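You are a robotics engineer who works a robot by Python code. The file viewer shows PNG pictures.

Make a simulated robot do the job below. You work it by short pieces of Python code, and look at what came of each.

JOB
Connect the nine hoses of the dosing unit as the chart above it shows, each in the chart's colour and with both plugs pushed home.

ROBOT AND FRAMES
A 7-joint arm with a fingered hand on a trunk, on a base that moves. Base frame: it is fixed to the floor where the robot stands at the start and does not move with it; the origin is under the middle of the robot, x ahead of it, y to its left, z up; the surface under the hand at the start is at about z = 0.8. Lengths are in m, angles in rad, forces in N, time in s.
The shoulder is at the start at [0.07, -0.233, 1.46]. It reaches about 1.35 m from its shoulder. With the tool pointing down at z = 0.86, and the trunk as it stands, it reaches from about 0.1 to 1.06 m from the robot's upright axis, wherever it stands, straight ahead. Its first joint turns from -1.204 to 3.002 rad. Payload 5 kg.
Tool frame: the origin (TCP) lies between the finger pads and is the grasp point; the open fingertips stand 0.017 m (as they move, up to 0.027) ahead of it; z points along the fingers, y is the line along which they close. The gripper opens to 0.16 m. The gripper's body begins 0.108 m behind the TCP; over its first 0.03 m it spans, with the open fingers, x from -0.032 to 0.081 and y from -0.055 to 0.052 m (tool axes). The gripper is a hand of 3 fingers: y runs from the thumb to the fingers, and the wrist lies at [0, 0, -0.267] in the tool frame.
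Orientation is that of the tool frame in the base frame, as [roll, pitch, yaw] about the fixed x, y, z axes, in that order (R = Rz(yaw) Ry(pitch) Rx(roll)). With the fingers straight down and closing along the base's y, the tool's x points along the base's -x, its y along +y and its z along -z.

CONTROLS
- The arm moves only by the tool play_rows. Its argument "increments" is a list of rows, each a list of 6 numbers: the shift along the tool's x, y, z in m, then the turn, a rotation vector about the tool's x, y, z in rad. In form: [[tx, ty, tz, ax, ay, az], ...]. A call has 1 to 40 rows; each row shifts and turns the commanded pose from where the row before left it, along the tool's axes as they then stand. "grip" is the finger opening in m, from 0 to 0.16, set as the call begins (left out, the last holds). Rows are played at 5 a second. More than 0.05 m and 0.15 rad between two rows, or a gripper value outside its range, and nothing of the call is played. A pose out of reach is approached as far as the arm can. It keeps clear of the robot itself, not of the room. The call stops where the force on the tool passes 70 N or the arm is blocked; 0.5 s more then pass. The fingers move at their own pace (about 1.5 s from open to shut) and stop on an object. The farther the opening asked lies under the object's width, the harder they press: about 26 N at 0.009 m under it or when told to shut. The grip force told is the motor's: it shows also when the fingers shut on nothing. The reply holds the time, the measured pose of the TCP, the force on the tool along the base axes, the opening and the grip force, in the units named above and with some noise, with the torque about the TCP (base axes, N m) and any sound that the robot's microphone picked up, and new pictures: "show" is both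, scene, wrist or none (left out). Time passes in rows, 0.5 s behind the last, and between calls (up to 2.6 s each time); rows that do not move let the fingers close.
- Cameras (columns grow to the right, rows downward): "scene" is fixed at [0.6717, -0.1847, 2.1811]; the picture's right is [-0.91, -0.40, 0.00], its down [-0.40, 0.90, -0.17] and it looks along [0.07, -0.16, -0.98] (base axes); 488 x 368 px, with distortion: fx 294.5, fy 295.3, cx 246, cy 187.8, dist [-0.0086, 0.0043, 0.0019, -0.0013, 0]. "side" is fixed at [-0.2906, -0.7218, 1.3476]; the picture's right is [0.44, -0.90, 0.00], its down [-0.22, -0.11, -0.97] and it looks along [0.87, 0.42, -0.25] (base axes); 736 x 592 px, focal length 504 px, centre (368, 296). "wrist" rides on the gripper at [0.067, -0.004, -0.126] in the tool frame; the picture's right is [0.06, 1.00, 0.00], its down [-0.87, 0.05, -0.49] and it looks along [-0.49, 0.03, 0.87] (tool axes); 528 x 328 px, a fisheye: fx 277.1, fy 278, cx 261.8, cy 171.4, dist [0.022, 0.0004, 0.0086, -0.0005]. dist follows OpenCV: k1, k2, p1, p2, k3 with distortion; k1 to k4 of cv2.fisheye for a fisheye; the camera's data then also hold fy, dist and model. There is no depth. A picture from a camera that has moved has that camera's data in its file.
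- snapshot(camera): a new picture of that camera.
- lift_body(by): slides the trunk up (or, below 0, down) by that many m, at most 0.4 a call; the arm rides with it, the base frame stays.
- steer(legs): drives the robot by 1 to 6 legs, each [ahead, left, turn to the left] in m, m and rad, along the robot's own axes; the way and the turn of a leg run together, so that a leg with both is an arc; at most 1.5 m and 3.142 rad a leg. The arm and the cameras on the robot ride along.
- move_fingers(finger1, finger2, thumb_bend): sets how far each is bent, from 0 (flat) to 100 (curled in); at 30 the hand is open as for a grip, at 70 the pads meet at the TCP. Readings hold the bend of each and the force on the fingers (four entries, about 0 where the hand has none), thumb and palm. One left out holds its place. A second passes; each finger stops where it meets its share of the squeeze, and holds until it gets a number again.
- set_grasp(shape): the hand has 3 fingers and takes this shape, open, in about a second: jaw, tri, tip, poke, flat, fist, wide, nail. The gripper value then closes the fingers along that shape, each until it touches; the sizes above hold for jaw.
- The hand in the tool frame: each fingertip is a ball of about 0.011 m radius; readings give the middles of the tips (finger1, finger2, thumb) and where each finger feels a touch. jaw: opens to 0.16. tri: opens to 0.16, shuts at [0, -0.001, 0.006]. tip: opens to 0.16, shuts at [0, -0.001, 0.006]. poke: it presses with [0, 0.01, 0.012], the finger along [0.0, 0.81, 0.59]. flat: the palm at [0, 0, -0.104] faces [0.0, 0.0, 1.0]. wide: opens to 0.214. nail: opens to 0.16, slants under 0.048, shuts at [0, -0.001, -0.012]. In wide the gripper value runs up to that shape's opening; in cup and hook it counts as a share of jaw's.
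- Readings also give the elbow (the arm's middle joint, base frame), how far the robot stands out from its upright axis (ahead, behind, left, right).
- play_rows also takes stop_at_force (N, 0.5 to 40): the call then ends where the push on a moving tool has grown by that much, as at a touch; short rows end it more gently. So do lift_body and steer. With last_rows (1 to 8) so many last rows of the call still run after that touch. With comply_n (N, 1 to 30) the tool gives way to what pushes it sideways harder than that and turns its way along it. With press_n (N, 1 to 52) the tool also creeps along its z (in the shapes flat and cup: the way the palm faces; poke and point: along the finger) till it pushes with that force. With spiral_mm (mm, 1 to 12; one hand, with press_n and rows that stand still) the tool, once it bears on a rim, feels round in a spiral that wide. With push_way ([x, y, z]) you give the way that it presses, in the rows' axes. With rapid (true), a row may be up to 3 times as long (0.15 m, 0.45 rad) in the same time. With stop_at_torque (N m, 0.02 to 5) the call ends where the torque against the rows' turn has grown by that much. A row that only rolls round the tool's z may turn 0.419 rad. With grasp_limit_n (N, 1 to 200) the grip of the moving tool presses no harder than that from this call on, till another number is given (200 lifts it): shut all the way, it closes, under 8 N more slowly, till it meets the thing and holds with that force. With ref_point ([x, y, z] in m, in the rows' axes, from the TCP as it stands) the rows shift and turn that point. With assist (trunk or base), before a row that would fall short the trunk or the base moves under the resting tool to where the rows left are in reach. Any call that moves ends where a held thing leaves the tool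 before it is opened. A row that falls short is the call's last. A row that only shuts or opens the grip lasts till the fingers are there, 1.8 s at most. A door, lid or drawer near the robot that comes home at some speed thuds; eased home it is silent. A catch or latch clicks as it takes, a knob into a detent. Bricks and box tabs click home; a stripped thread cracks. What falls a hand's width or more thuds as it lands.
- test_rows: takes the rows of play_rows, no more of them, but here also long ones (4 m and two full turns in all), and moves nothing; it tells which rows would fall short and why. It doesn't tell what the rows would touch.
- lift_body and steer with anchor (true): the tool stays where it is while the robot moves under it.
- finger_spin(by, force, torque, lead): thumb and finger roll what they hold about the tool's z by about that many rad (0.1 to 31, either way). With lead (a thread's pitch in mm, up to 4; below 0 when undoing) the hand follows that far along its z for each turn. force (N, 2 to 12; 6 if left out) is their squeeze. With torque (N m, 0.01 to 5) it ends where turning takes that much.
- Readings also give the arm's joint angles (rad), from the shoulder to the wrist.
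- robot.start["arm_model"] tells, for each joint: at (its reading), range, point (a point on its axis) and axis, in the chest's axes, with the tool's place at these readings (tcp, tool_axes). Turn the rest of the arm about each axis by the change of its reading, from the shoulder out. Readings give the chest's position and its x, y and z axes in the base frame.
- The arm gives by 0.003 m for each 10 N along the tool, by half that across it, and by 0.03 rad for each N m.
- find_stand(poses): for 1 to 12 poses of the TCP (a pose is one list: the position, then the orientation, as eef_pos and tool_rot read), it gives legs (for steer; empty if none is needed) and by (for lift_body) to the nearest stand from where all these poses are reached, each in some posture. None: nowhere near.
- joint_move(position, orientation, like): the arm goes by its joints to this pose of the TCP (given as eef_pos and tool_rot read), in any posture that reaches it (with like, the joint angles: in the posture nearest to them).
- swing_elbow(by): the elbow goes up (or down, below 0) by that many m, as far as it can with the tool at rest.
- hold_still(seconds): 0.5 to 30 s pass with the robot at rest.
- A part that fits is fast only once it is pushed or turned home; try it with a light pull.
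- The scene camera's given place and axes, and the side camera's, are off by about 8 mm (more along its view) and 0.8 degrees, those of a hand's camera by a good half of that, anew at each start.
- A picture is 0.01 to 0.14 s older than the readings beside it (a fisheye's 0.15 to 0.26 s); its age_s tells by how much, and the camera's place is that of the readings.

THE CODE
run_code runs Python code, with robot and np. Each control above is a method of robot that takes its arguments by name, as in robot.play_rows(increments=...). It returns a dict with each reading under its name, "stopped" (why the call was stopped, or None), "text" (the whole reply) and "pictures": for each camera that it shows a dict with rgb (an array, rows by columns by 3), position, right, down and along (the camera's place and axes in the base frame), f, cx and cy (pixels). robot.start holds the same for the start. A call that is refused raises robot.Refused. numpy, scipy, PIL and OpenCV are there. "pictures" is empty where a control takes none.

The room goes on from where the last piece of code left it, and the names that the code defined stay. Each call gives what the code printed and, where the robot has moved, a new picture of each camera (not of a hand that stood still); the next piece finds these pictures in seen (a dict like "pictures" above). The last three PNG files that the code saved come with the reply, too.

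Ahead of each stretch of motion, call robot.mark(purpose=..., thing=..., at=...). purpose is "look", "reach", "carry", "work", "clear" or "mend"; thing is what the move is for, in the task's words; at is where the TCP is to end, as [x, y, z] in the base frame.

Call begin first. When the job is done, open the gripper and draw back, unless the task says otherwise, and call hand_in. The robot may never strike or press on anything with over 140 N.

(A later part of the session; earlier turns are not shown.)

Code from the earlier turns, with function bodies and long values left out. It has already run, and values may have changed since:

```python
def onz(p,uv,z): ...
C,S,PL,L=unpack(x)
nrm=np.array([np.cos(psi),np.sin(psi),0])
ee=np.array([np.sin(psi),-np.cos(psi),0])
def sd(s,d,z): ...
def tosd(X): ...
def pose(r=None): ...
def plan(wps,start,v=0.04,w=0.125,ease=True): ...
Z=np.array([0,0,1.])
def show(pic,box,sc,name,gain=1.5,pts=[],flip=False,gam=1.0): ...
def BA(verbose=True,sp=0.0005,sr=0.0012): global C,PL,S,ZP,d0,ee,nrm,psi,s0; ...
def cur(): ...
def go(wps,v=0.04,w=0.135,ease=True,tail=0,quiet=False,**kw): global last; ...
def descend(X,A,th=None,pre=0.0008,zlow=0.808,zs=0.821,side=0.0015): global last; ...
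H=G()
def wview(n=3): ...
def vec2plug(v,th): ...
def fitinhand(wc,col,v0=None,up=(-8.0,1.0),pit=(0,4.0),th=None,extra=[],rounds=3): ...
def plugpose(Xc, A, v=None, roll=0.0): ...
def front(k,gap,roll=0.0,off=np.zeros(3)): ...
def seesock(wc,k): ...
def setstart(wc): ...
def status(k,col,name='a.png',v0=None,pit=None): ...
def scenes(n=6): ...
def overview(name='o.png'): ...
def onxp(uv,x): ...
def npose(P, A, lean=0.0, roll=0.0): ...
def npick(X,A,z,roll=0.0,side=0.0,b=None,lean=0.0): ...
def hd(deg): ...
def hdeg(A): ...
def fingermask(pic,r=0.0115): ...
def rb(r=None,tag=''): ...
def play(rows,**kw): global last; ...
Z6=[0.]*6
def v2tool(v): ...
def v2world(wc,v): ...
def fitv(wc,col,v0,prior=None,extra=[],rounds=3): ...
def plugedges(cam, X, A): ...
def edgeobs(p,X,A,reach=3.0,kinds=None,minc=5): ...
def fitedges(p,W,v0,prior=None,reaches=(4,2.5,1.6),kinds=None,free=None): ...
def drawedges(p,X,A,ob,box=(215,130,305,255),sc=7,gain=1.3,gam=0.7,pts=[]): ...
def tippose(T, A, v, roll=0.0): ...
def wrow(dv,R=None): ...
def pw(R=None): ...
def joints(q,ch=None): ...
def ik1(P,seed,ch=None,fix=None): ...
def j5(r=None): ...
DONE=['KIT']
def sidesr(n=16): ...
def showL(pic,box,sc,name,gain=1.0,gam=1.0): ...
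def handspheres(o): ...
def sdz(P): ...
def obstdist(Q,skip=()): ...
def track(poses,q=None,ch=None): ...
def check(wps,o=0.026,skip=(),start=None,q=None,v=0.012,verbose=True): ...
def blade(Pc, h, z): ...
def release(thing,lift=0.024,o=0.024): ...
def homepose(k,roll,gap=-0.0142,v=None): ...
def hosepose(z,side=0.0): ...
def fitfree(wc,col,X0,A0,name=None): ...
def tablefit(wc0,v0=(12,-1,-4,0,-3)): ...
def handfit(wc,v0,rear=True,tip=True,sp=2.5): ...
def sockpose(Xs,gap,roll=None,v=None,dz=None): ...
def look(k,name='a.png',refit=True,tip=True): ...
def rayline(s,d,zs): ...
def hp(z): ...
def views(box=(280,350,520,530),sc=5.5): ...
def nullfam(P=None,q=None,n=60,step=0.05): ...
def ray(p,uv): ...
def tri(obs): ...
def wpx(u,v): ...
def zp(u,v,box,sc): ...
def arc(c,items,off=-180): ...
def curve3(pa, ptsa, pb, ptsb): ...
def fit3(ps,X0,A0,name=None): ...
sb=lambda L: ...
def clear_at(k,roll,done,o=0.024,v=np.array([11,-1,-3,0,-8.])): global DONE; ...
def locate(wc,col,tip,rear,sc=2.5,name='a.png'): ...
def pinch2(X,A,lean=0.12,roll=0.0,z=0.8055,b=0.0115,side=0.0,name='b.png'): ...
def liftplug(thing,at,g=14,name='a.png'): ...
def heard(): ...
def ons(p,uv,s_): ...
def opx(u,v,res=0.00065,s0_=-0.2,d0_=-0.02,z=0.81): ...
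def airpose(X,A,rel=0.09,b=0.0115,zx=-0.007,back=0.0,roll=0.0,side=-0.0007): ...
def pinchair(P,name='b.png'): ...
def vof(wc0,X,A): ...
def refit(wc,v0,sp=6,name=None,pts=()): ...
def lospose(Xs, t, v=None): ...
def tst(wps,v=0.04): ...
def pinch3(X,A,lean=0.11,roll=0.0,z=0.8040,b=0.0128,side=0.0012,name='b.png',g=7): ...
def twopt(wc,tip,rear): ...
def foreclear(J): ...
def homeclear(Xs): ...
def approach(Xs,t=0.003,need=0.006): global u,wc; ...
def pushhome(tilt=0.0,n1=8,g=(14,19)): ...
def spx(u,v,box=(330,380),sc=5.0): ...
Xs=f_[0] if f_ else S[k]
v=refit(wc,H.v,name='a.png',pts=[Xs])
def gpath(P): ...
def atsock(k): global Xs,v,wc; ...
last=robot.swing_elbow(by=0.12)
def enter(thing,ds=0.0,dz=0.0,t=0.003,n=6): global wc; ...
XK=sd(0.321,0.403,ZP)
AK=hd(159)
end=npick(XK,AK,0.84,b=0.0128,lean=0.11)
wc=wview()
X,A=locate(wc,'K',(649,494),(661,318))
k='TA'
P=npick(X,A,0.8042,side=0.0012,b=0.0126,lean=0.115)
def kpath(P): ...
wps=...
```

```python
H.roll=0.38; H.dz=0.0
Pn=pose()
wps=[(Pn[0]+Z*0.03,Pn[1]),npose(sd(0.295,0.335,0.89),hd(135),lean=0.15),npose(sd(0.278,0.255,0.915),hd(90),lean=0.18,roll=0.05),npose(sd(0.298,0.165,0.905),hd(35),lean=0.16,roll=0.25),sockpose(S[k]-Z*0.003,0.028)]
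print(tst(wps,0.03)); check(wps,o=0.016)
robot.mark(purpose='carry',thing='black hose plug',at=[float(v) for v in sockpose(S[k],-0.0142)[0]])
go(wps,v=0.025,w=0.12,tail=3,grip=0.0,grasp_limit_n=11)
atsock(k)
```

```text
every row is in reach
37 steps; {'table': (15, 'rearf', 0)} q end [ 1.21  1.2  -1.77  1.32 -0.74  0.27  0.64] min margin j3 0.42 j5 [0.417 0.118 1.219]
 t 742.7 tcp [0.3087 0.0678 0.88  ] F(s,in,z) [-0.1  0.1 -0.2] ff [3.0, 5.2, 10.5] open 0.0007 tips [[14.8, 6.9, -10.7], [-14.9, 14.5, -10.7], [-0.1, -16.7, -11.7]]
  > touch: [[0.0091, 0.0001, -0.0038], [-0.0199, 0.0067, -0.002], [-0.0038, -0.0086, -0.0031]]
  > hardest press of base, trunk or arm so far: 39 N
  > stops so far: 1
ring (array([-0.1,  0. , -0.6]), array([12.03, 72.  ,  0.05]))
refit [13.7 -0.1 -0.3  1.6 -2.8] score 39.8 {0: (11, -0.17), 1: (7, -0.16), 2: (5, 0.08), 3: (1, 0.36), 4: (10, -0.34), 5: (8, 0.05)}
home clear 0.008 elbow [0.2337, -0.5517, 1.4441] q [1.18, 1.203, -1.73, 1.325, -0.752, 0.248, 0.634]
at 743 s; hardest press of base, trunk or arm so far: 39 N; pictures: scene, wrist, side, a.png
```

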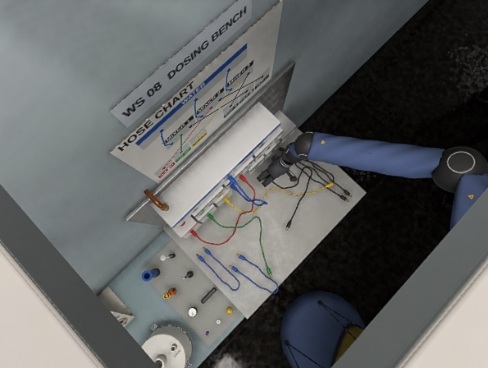

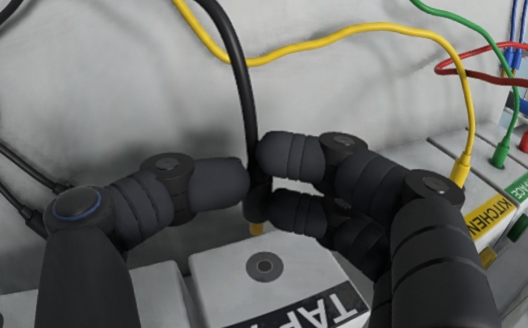

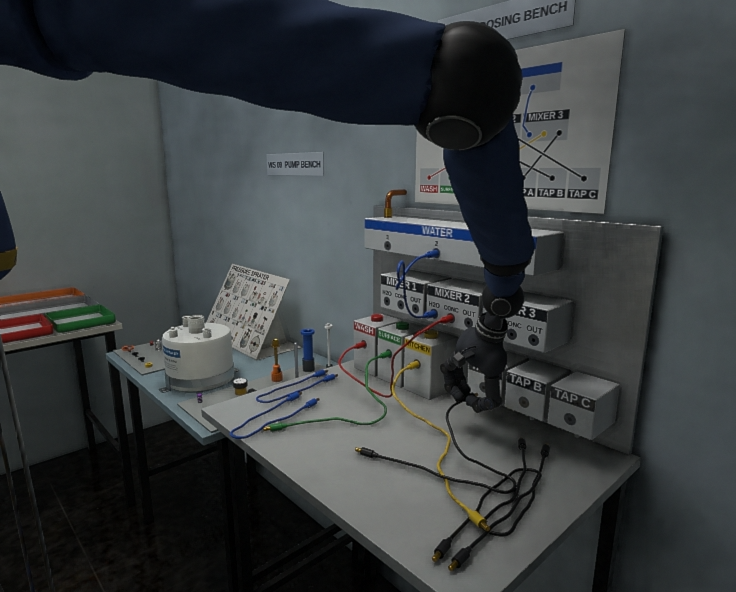

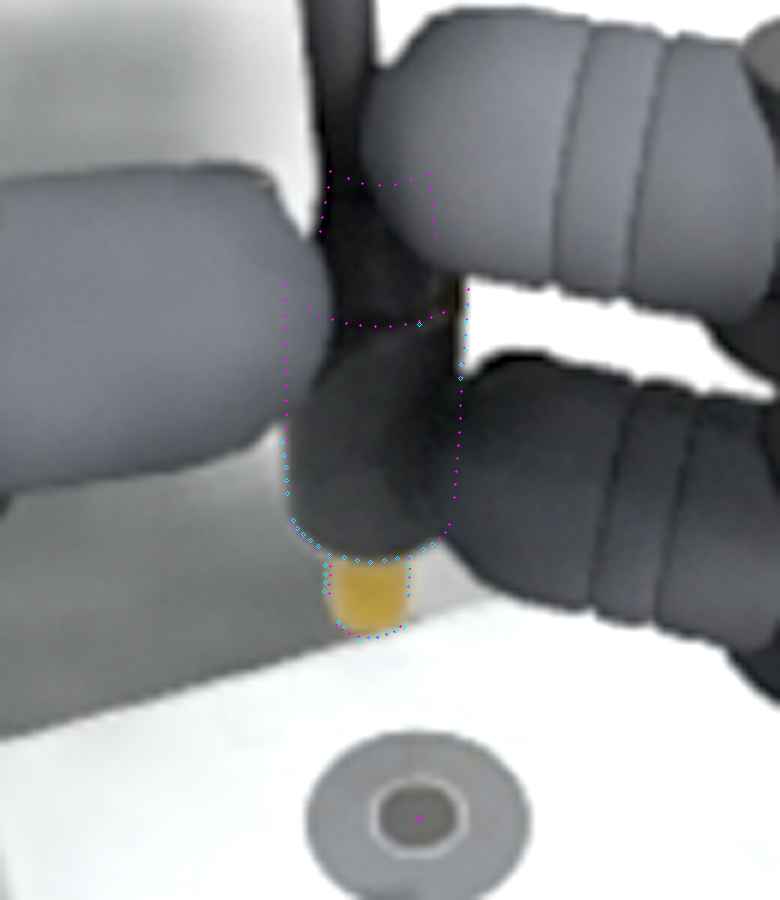

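```python
H.v=v.copy(); H.v[4]=-3.3
approach(Xs)
```

```text
forearm clearance at home 8 mm
 t 744.4 tcp [0.3096 0.0411 0.8854] F(s,in,z) [ 0.2  0.  -0.1] ff [3.2, 5.3, 10.6] open 0.0007 tips [[14.8, 6.9, -10.7], [-14.9, 14.5, -10.7], [-0.1, -16.7, -11.7]]
  > touch: [[0.0093, -0.0008, -0.0034], [-0.0209, 0.006, -0.0022], [-0.0043, -0.0087, -0.003]]
  > hardest press of base, trunk or arm so far: 39 N
  > stops so far: 1
tip-ring [-0.6  1.5  1.4] dir [0.3 2.6] home clear 0.009
at 744 s; hardest press of base, trunk or arm so far: 39 N; pictures: scene, wrist, side, a.png
```

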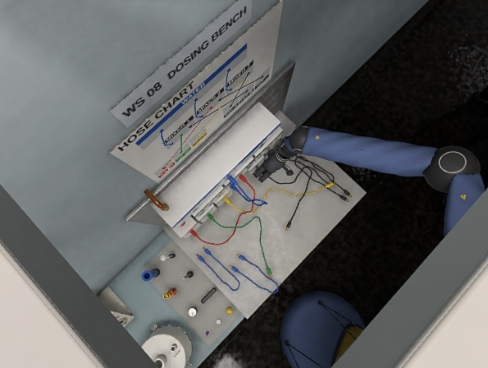

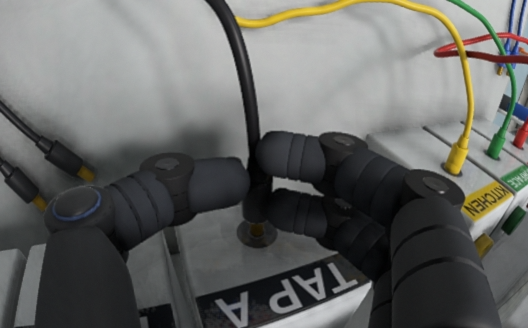

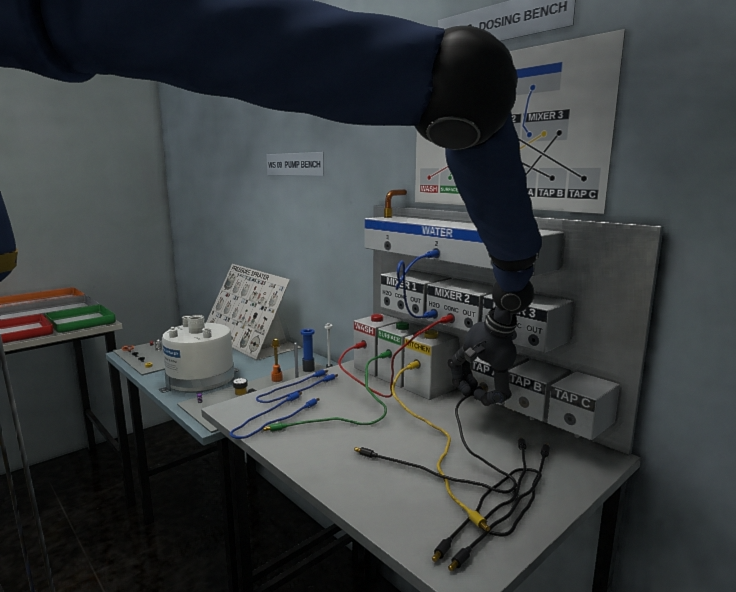

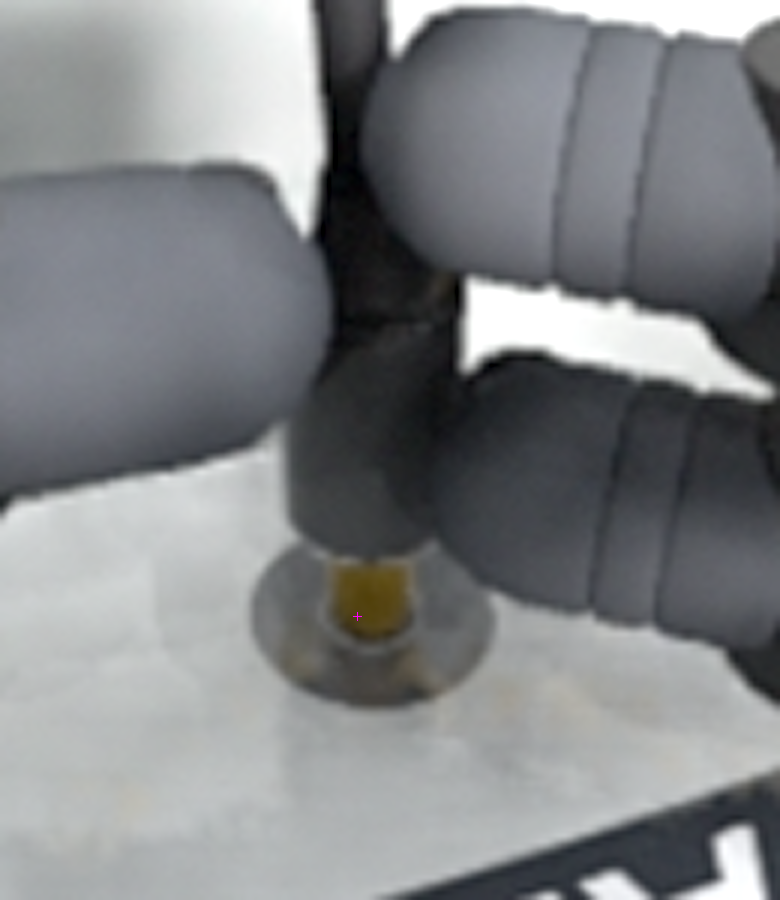

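```python
enter('black hose plug into TAP A',t=0.002,dz=0.0002)
```

```text
t 746.3 tcp [0.3095 0.0376 0.8862] F(s,in,z) [-0.3 -1.4  0.6] ff [3.8, 6.1, 11.6] open 0.001 tips [[14.8, 6.9, -10.7], [-15.6, 14.6, -11.0], [-0.1, -16.7, -11.7]]
  > touch: [[0.0089, 0.0005, -0.002], [-0.0215, 0.007, -0.0019], [-0.0036, -0.0094, -0.0032]]
  > hardest press of base, trunk or arm so far: 39 N
  > stops so far: 1
home clear 0.009 j5 [0.416 0.091 1.223]
at 746 s; hardest press of base, trunk or arm so far: 39 N; pictures: scene, wrist, side, a.png
```

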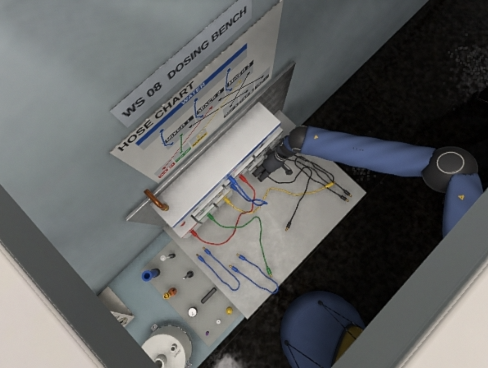

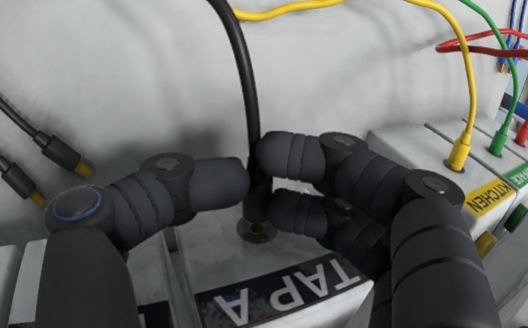

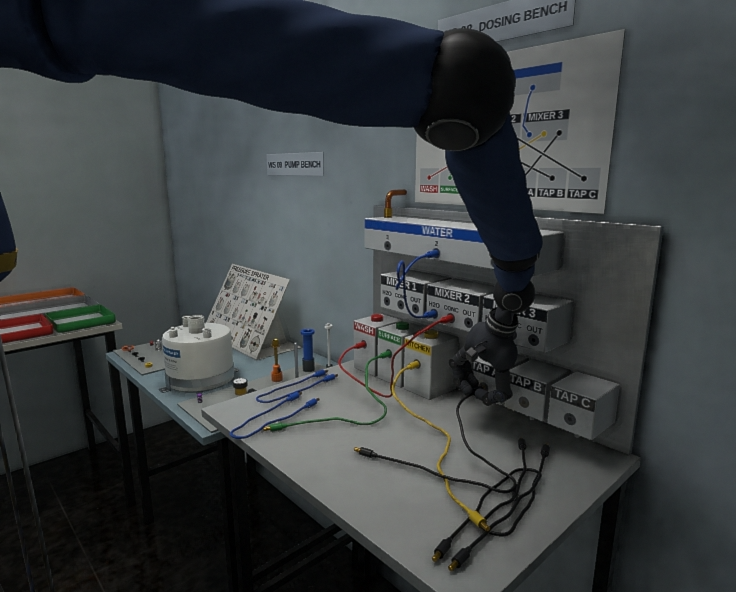

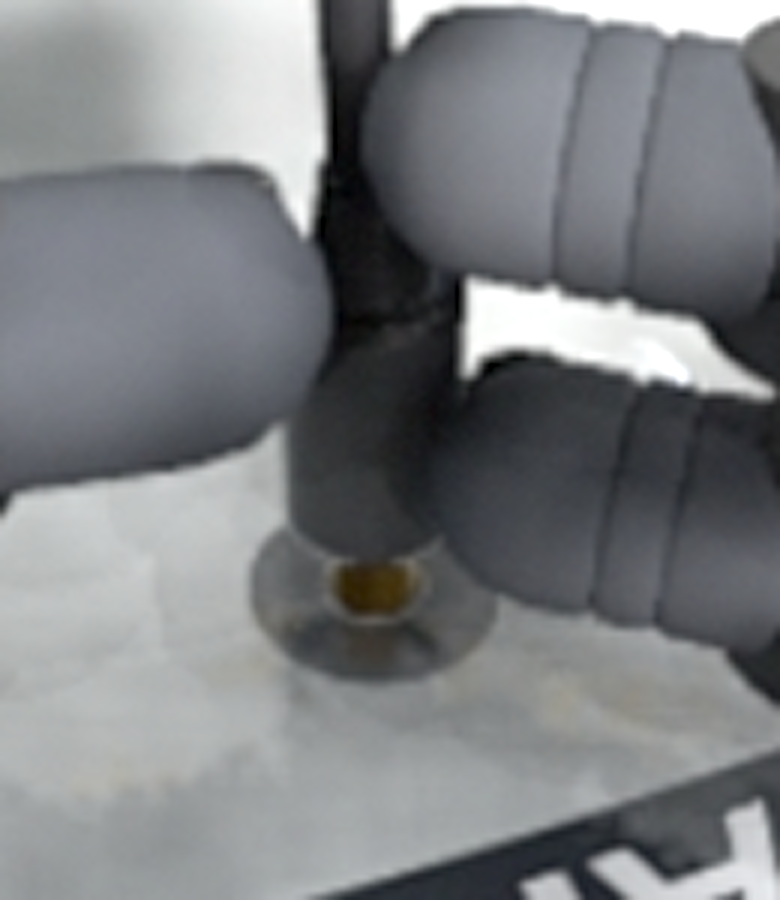

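```python
w=pushhome(tilt=0.015)
```

```text
t 748.1 tcp [0.3084 0.0312 0.886 ] F(s,in,z) [-0.6 -6.3  0.5] ff [5.7, 8.7, 15.9] open 0.0003 tips [[14.8, 6.9, -10.7], [-15.6, 14.6, -11.0], [-0.1, -16.7, -11.7]]
  > touch: [[0.0094, -0.0005, -0.0026], [-0.0213, 0.0073, -0.0022], [-0.0035, -0.0088, -0.003]]
  > hardest press of base, trunk or arm so far: 39 N
  > stops so far: 1
 t 750.7 tcp [0.3077 0.0268 0.8851] F(s,in,z) [ -0.6 -12.4   1.8] ff [9.4, 10.9, 21.2] open 0.0 tips [[14.8, 6.9, -10.7], [-15.6, 14.6, -11.0], [-0.1, -16.7, -11.7]]
  > touch: [[0.0091, 0.0013, -0.0046], [-0.022, 0.0059, -0.0016], [-0.0045, -0.0097, -0.0029]]
  > heard: snap
  > hardest press of base, trunk or arm so far: 39 N
  > stops so far: 1
['heard: snap'] [0.414 0.083 1.221]
at 751 s; hardest press of base, trunk or arm so far: 39 N; pictures: scene, wrist, side, a.png
```

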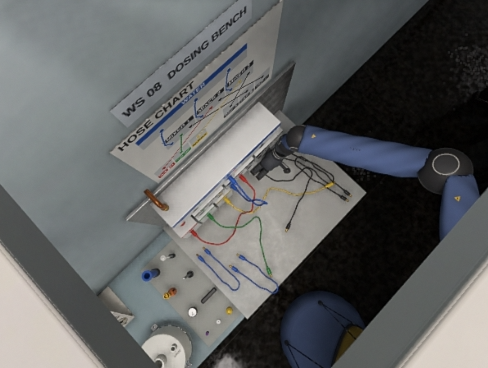

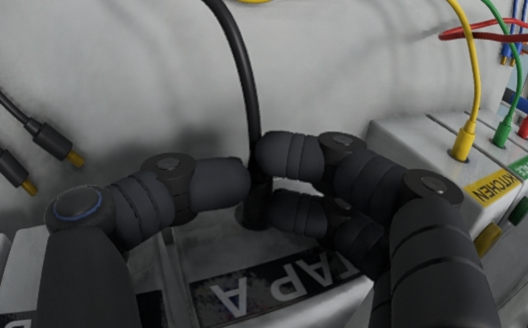

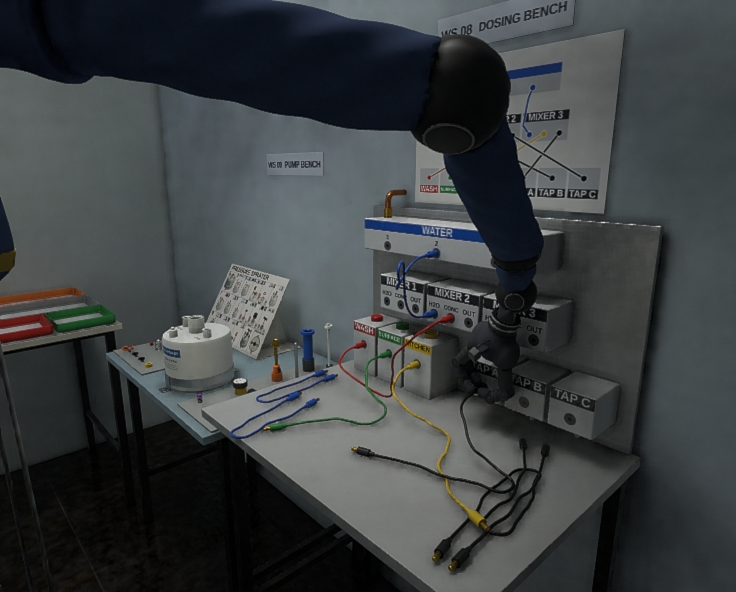

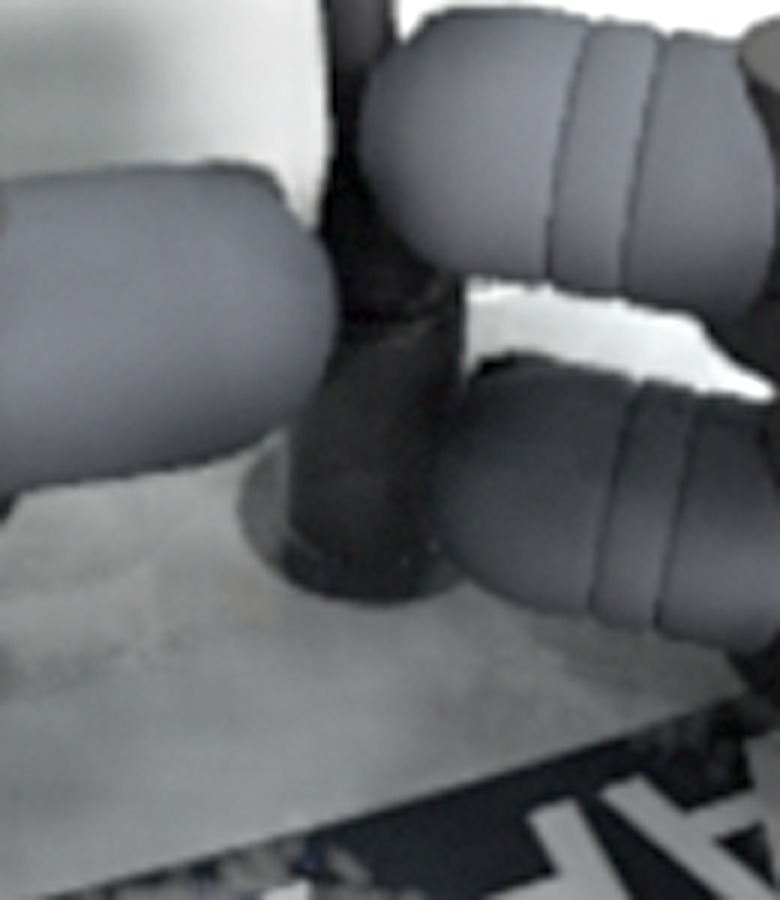

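```python
release('black hose plug'); DONE.append('TA')
wc=views((400,400,600,590),6)
```

```text
t 753.2 tcp [0.3186 0.0326 0.9083] F(s,in,z) [ 0.3  0.1 -0.1] ff [0.1, 0.0, 0.0] open 0.0243 tips [[14.1, 23.1, -12.7], [-15.7, 23.6, -11.3], [-0.4, -24.3, -12.2]]
  > hardest press of base, trunk or arm so far: 39 N
  > stops so far: 1
at 753 s; hardest press of base, trunk or arm so far: 39 N; pictures: scene, wrist, side, a.png, b.png, c.png
```

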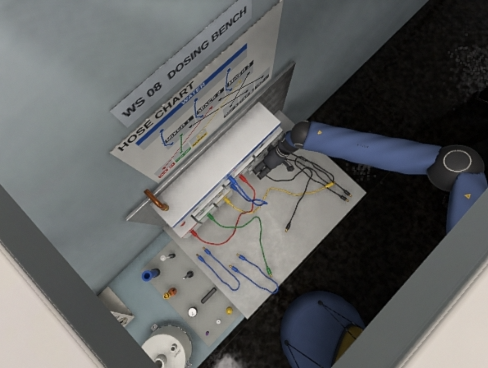

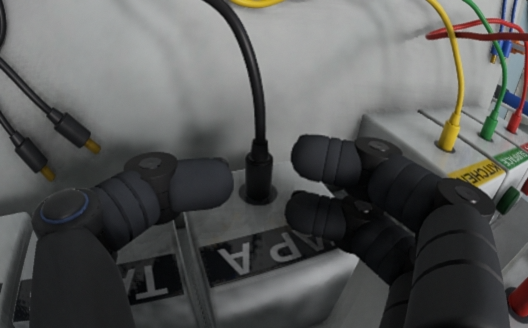

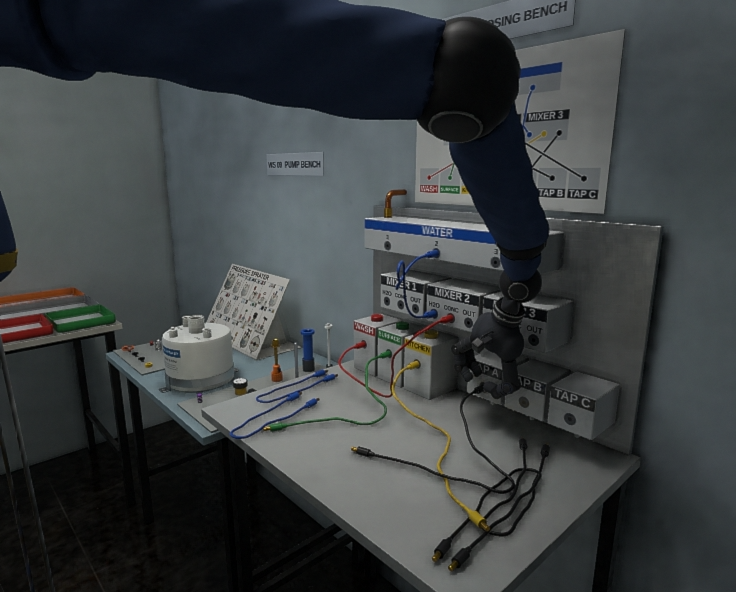

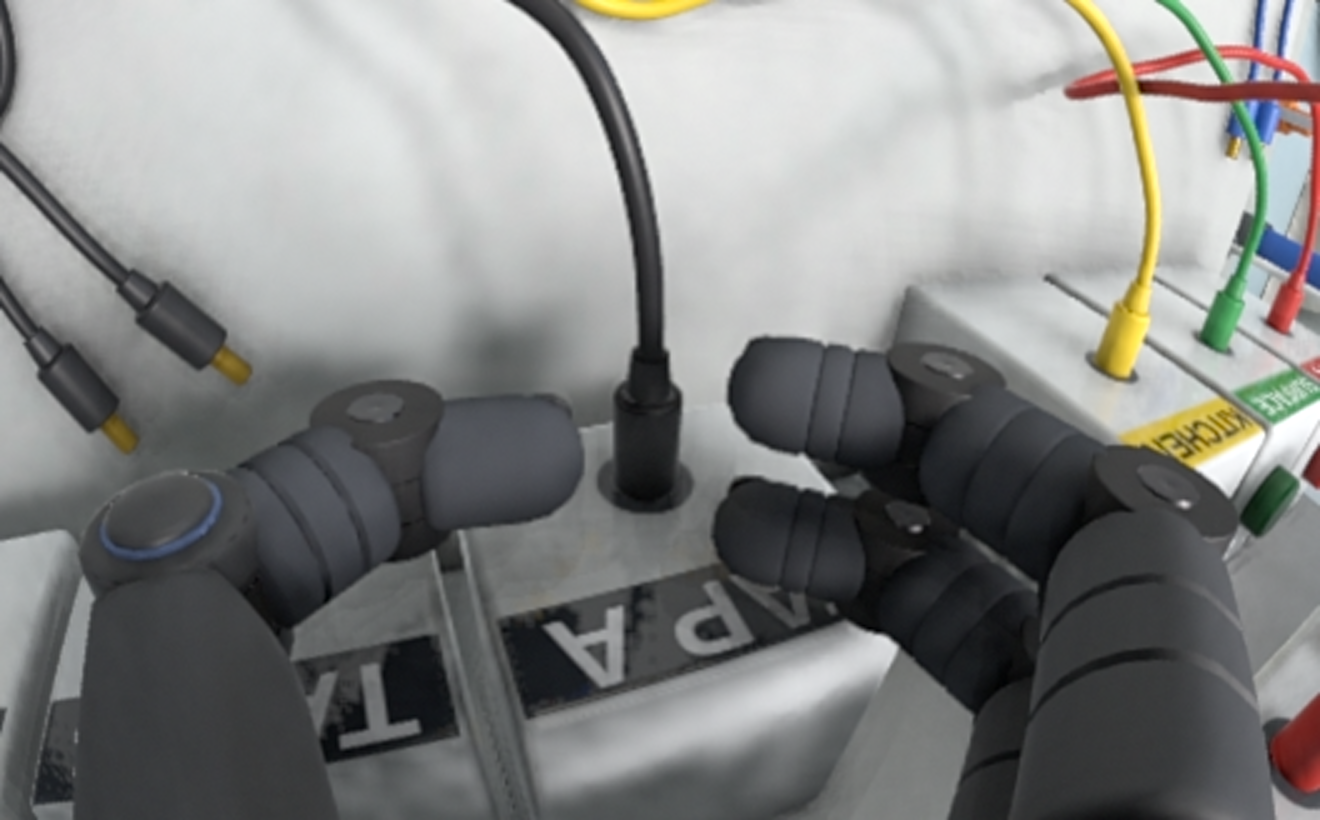

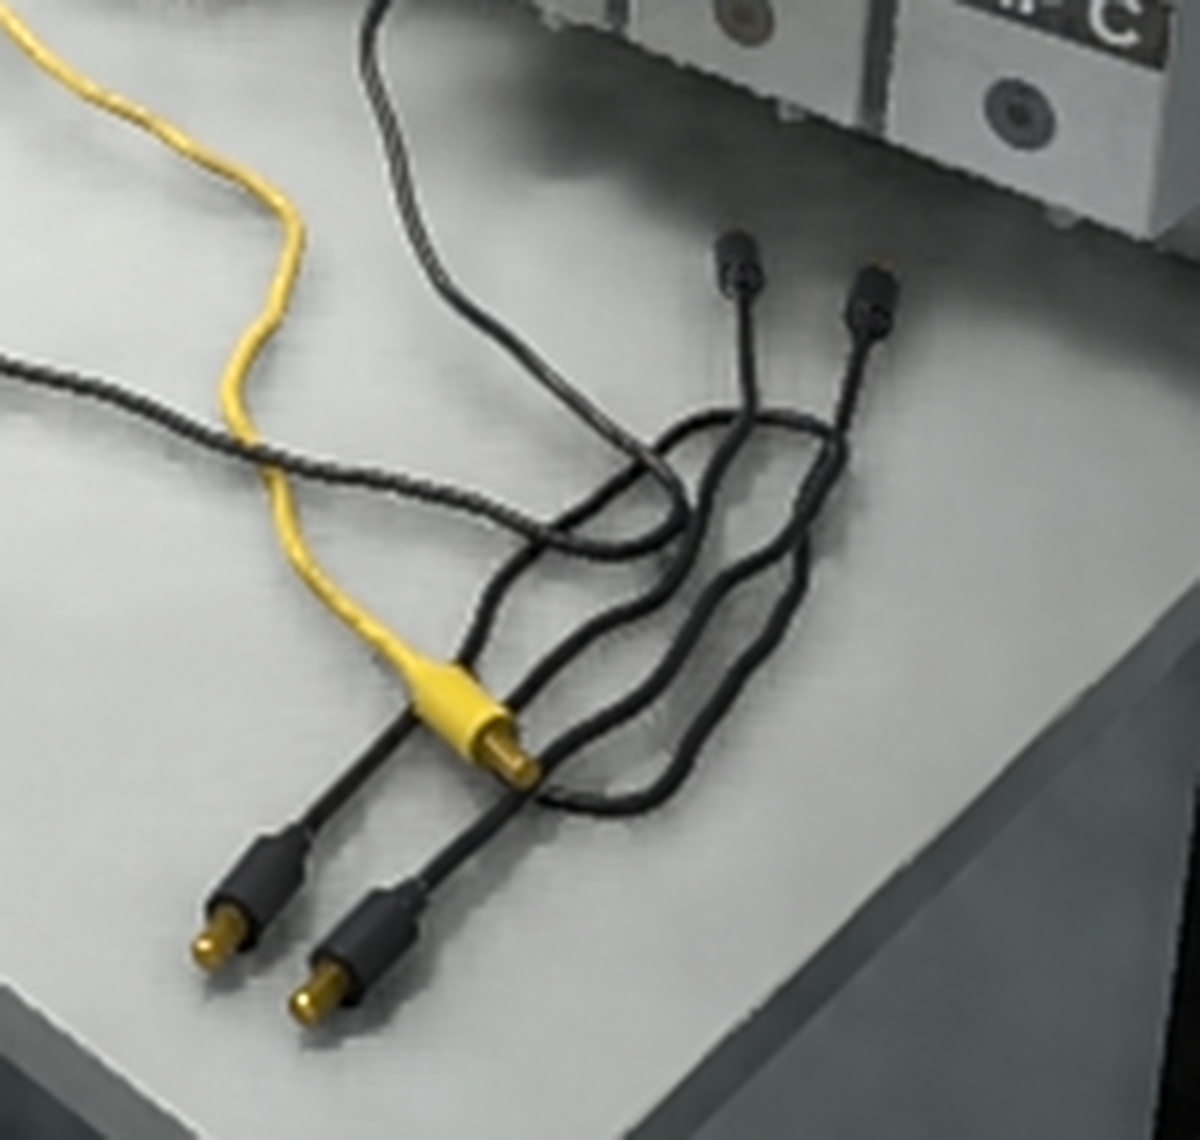

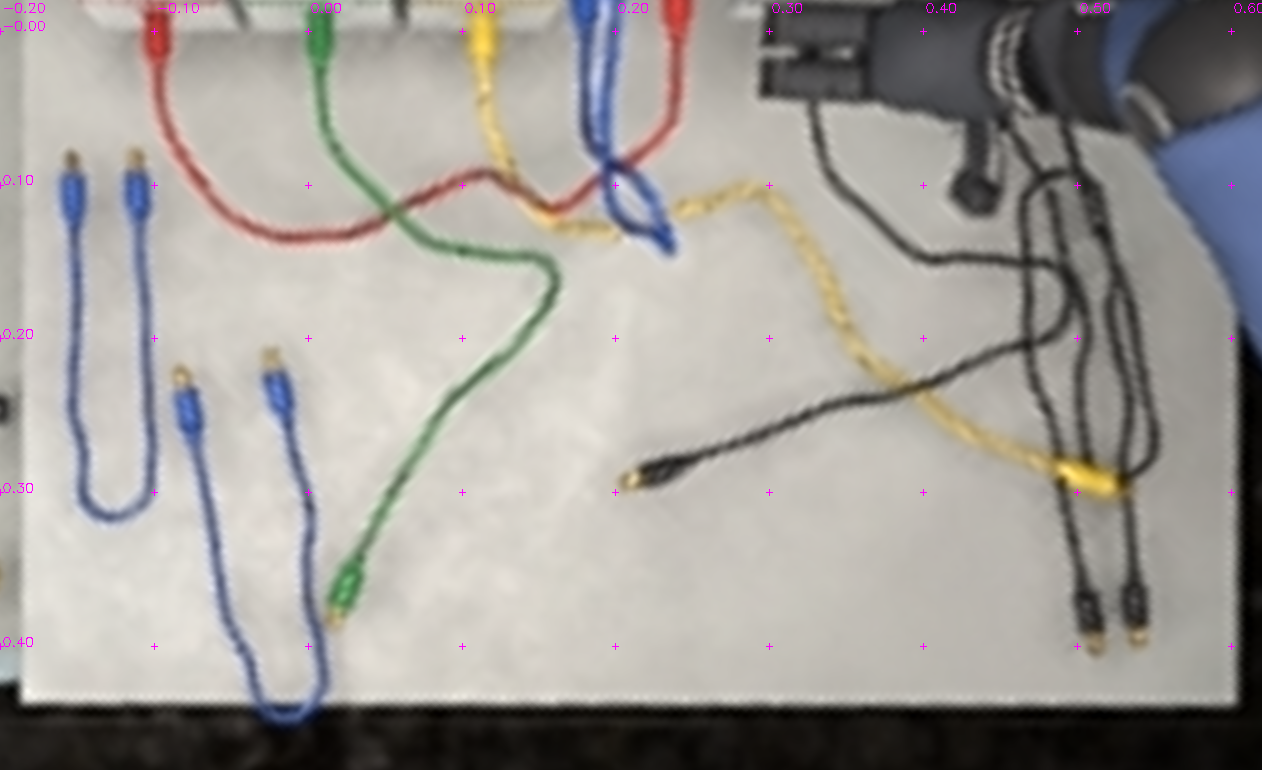

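```python
X1,A1=locate(wc,'K',(246,378),(128,280),name=None)
X2,A2=locate(wc,'K',(133,447),(34,338),name=None)
def plugdist(P,X,A,o):
    c,r,nm=handspheres(o); W=P[0]+c@P[1].T
    t=np.clip((W-X)@A,-0.0124,0.0124); d1=np.linalg.norm(W-X-t[:,None]*A,axis=1)-0.0075-r
    t=np.clip((W-X)@A,-0.023,0.0266); d2=np.linalg.norm(W-X-t[:,None]*A,axis=1)-0.004-r
    dd=np.minimum(d1,d2); j=dd.argmin(); return round(dd[j]*1000,1),nm[j]
def boxdist(P,o):
    c,r,nm=handspheres(o); Q=sdz(P[0]+c@P[1].T); out={}
    for kk,dv in obstdist(Q).items():
        dv=dv-r; j=dv.argmin()
        if dv[j]<0.015: out[kk]=(round(dv[j]*1000),nm[j])
    dv=Q[:,2]-0.8005-r; j=dv.argmin(); out['table']=(round(dv[j]*1000,1),nm[j])
    return out
for (Xa,Aa,Xb,Ab,nm) in ((X1,A1,X2,A2,'Kb1'),(X2,A2,X1,A1,'Kb2')):
    print(nm,'other: along %.0f left %.0f'%((Xb-Xa)@Aa*1000,(Xb-Xa)@np.cross(Z,Aa)*1000))
    for ro in (-0.3,-0.2,-0.12,0,0.12,0.2,0.3):
        P=npick(Xa,Aa,0.8042,roll=ro,side=0.0012,b=0.0126,lean=0.11); print('  ',ro,plugdist(P,Xb,Ab,0.02),boxdist(P,0.02))
```

```text
fit [0.4299 0.0253 0.8085] 36.8 pitch 0.7 vs area fit [0.3 0.2 0. ] 0.6 res 0.28 66 in tool [  -1.4 -141.    50.6]
fit [0.4723 0.0124 0.8085] 22.0 pitch 0.6 vs area fit [-0.   0.1  0. ] 0.0 res 0.26 66 in tool [ -16.2 -180.1   36.4]
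Kb1 other: along -15 left -42
   -0.3 (np.float64(3.7), 'thumb') {'taps': (-3, 'thumb'), 'table': (np.float64(-6.7), 'rearf')}
   -0.2 (np.float64(-0.4), 'thumb') {'taps': (-8, 'thumb'), 'table': (np.float64(-1.7), 'rearf')}
   -0.12 (np.float64(-3.8), 'thumb') {'taps': (-11, 'thumb'), 'table': (np.float64(0.9), 'rearf')}
   0 (np.float64(-8.9), 'thumb') {'taps': (-15, 'thumb'), 'mixers': (14, 'palm-267'), 'table': (np.float64(3.5), 'rearf')}
   0.12 (np.float64(-14.0), 'thumb') {'taps': (-19, 'thumb'), 'mixers': (6, 'palm-267'), 'table': (np.float64(1.4), 'thumb')}
   0.2 (np.float64(-17.4), 'thumb') {'taps': (-21, 'thumb'), 'mixers': (10, 'palm-267'), 'table': (np.float64(-2.5), 'thumb')}
   0.3 (np.float64(-17.7), 'thumb') {'taps': (-22, 'palm-135'), 'table': (np.float64(-7.3), 'thumb')}
Kb2 other: along 4 left 44
   -0.3 (np.float64(-16.9), 'frontf') {'taps': (-4, 'thumb'), 'table': (np.float64(-6.7), 'rearf')}
   -0.2 (np.float64(-13.6), 'frontf') {'taps': (-7, 'thumb'), 'table': (np.float64(-1.7), 'rearf')}
   -0.12 (np.float64(-10.3), 'frontf') {'taps': (-9, 'thumb'), 'table': (np.float64(0.9), 'rearf')}
   0 (np.float64(-5.3), 'frontf') {'taps': (-11, 'thumb'), 'table': (np.float64(3.5), 'rearf')}
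   0.12 (np.float64(-0.2), 'frontf') {'taps': (-14, 'thumb'), 'table': (np.float64(1.4), 'thumb')}
   0.2 (np.float64(3.1), 'frontf') {'taps': (-15, 'thumb'), 'table': (np.float64(-2.5), 'thumb')}
   0.3 (np.float64(7.0), 'frontf') {'taps': (-18, 'palm-135'), 'table': (np.float64(-7.3), 'thumb')}
at 753 s; hardest press of base, trunk or arm so far: 39 N; pictures: none, as the robot has not moved
```

```python
p,R=pose()
PH=X1-A1*0.052; print(tosd(PH))
end=npose([PH[0],PH[1],0.848],hd(34),lean=0.03)
wps=[(p+ee*0.035-nrm*0.03+Z*0.006,R),npose(sd(0.43,0.085,0.895),hd(20),lean=0.08,roll=0.15),end]
print(tst(wps)); check(wps+[npose([PH[0],PH[1],0.802],hd(34),lean=0.0)],o=0.02)
robot.mark(purpose='reach',thing='second black hose',at=[float(v) for v in end[0]-Z*0.046])
go(wps,v=0.025,w=0.12,tail=3,grip=0.015)
wc=wview(5); show(wc,(0,0,528,328),2.5,'a.png',1.4,gam=0.7)
```

```text
[0.4611 0.0669 0.8079]
every row is in reach
20 steps; {'taps': (13, 'thumb', 19), 'mixers': (19, 'frontf', 0), 'water': (14, 'j5', 19), 'table': (2, 'thumb', 19)} q end [ 1.25  1.06 -1.99  1.03 -0.88  0.2  -0.15] min margin j5 0.52 j5 [0.445 0.075 1.161]
 t 756.3 tcp [0.4615 0.0643 0.8473] F(s,in,z) [-0. -0.  0.] ff [0.0, 0.1, 0.0] open 0.0156 tips [[14.1, 18.7, -13.3], [-14.2, 17.5, -11.6], [0.3, -20.5, -13.2]]
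  > hardest press of base, trunk or arm so far: 39 N
  > stops so far: 1
at 756 s; hardest press of base, trunk or arm so far: 39 N; pictures: scene, wrist, side, a.png
```

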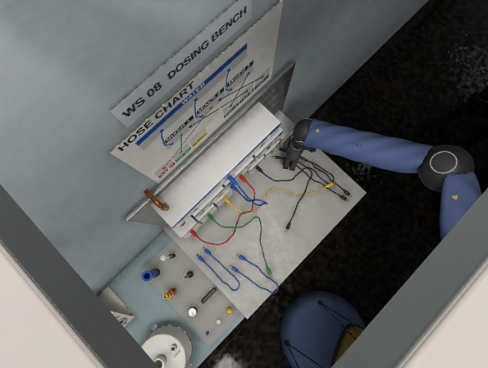

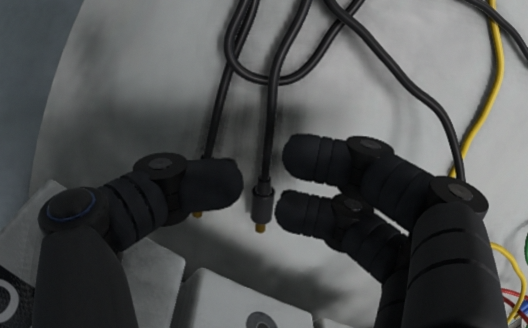

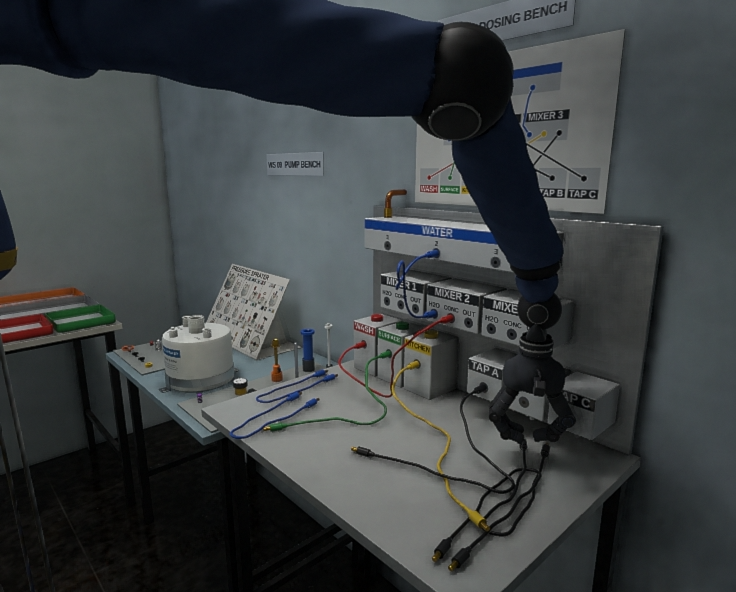

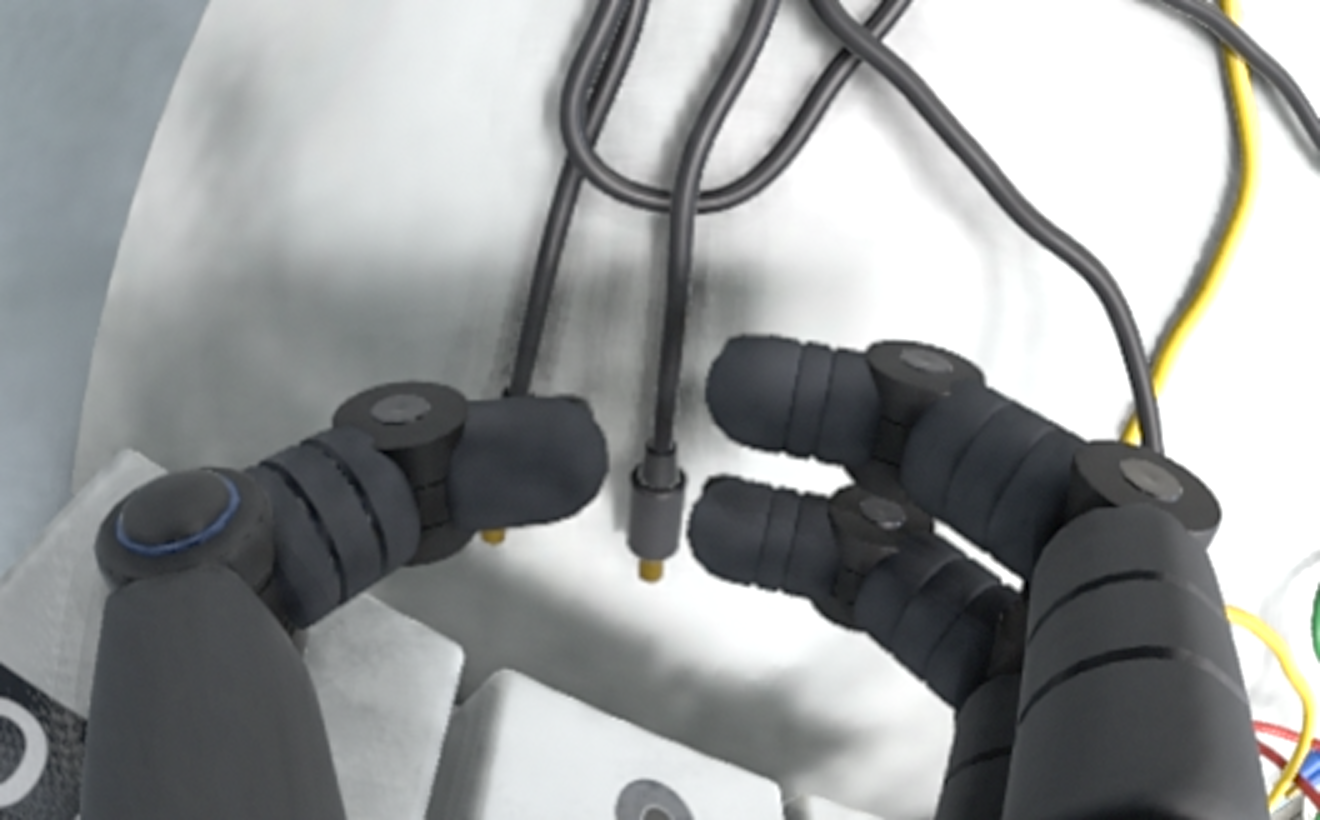

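```python
X1,A1=locate(wc,'K',(651,581),(662,450),name=None)
U1=np.cross(Z,A1)
for nm,p_,z in (('h1',(668,400),0.8075),('h2',(674,330),0.8075),('h3',(680,260),0.808),('cross',(685,200),0.806),('KcL',(740,192),0.8035),('KcL2',(790,145),0.8035),('Kb2leg',(535,310),0.805),('Kb2rel',(517,395),0.808)):
    Q=onz(wc,wpx(*p_),z); print(nm,tosd(Q).round(4),'along %.1f left %.1f'%((Q-X1)@A1*1000,(Q-X1)@U1*1000))
```

```text
fit [0.4286 0.0253 0.8085] 33.0 pitch -2.2 vs area fit [0.1 0.1 0. ] -0.4 res 0.14 58 in tool [-49.7   4.7  41.6]
h1 [0.4474 0.0552 0.8075] along -35.3 left 0.6
h2 [0.4582 0.0716 0.8075] along -54.9 left 0.4
h3 [0.4682 0.0868 0.808 ] along -73.1 left 0.3
cross [0.4759 0.0985 0.806 ] along -87.0 left 0.3
KcL [0.4666 0.1076 0.8035] along -89.5 left 13.0
KcL2 [0.4647 0.1237 0.8035] along -101.9 left 23.3
Kb2leg [0.4884 0.0543 0.805 ] along -56.8 left -34.3
Kb2rel [0.4798 0.0328 0.808 ] along -34.1 left -38.8
at 756 s; hardest press of base, trunk or arm so far: 39 N; pictures: none, as the robot has not moved
```

```python
setstart(wc)
PH=X1-A1*0.055+U1*0.001
P=npose([PH[0],PH[1],0.8018],A1,roll=-0.03)
r=go([P],v=0.012,tail=1,stop_at_force=4)
play([Z6]*9,grip=0.0,grasp_limit_n=5)
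robot.mark(purpose='carry',thing='second black hose',at=[float(v) for v in sd(0.435,0.13,0.81)])
go([npose(P[0]+Z*0.012-A1*0.003,A1,roll=-0.02),npose(P[0]+Z*0.04-A1*0.024,A1,lean=0.05)],v=0.009,tail=2)
wc=wview(); show(wc,(0,0,528,328),2.5,'a.png',1.4,gam=0.7)
```

```text
t 758.6 tcp [0.4573 0.0713 0.8008] F(s,in,z) [ 0.6 -0.1  1. ] ff [0.0, 0.0, 0.0] open 0.0156 tips [[14.1, 18.7, -13.3], [-14.2, 17.5, -11.6], [0.3, -20.5, -13.2]]
  > hardest press of base, trunk or arm so far: 39 N
  > stops so far: 1
 t 761.0 tcp [0.4571 0.0726 0.8013] F(s,in,z) [-0.1  0.2  0.6] ff [0.0, 0.0, 0.0] open 0.0001 tips [[15.0, 9.7, -10.5], [-15.6, 9.3, -11.1], [0.0, -13.5, -11.6]]
  > hardest press of base, trunk or arm so far: 39 N
  > stops so far: 1
 t 763.1 tcp [0.4717 0.0907 0.8416] F(s,in,z) [-0.2  0.2 -0.7] ff [0.1, 0.1, 0.0] open 0.0001 tips [[15.0, 9.7, -10.5], [-15.6, 9.3, -11.1], [0.4, -12.8, -12.7]]
  > hardest press of base, trunk or arm so far: 39 N
  > stops so far: 1
at 763 s; hardest press of base, trunk or arm so far: 39 N; pictures: scene, wrist, side, a.png
```

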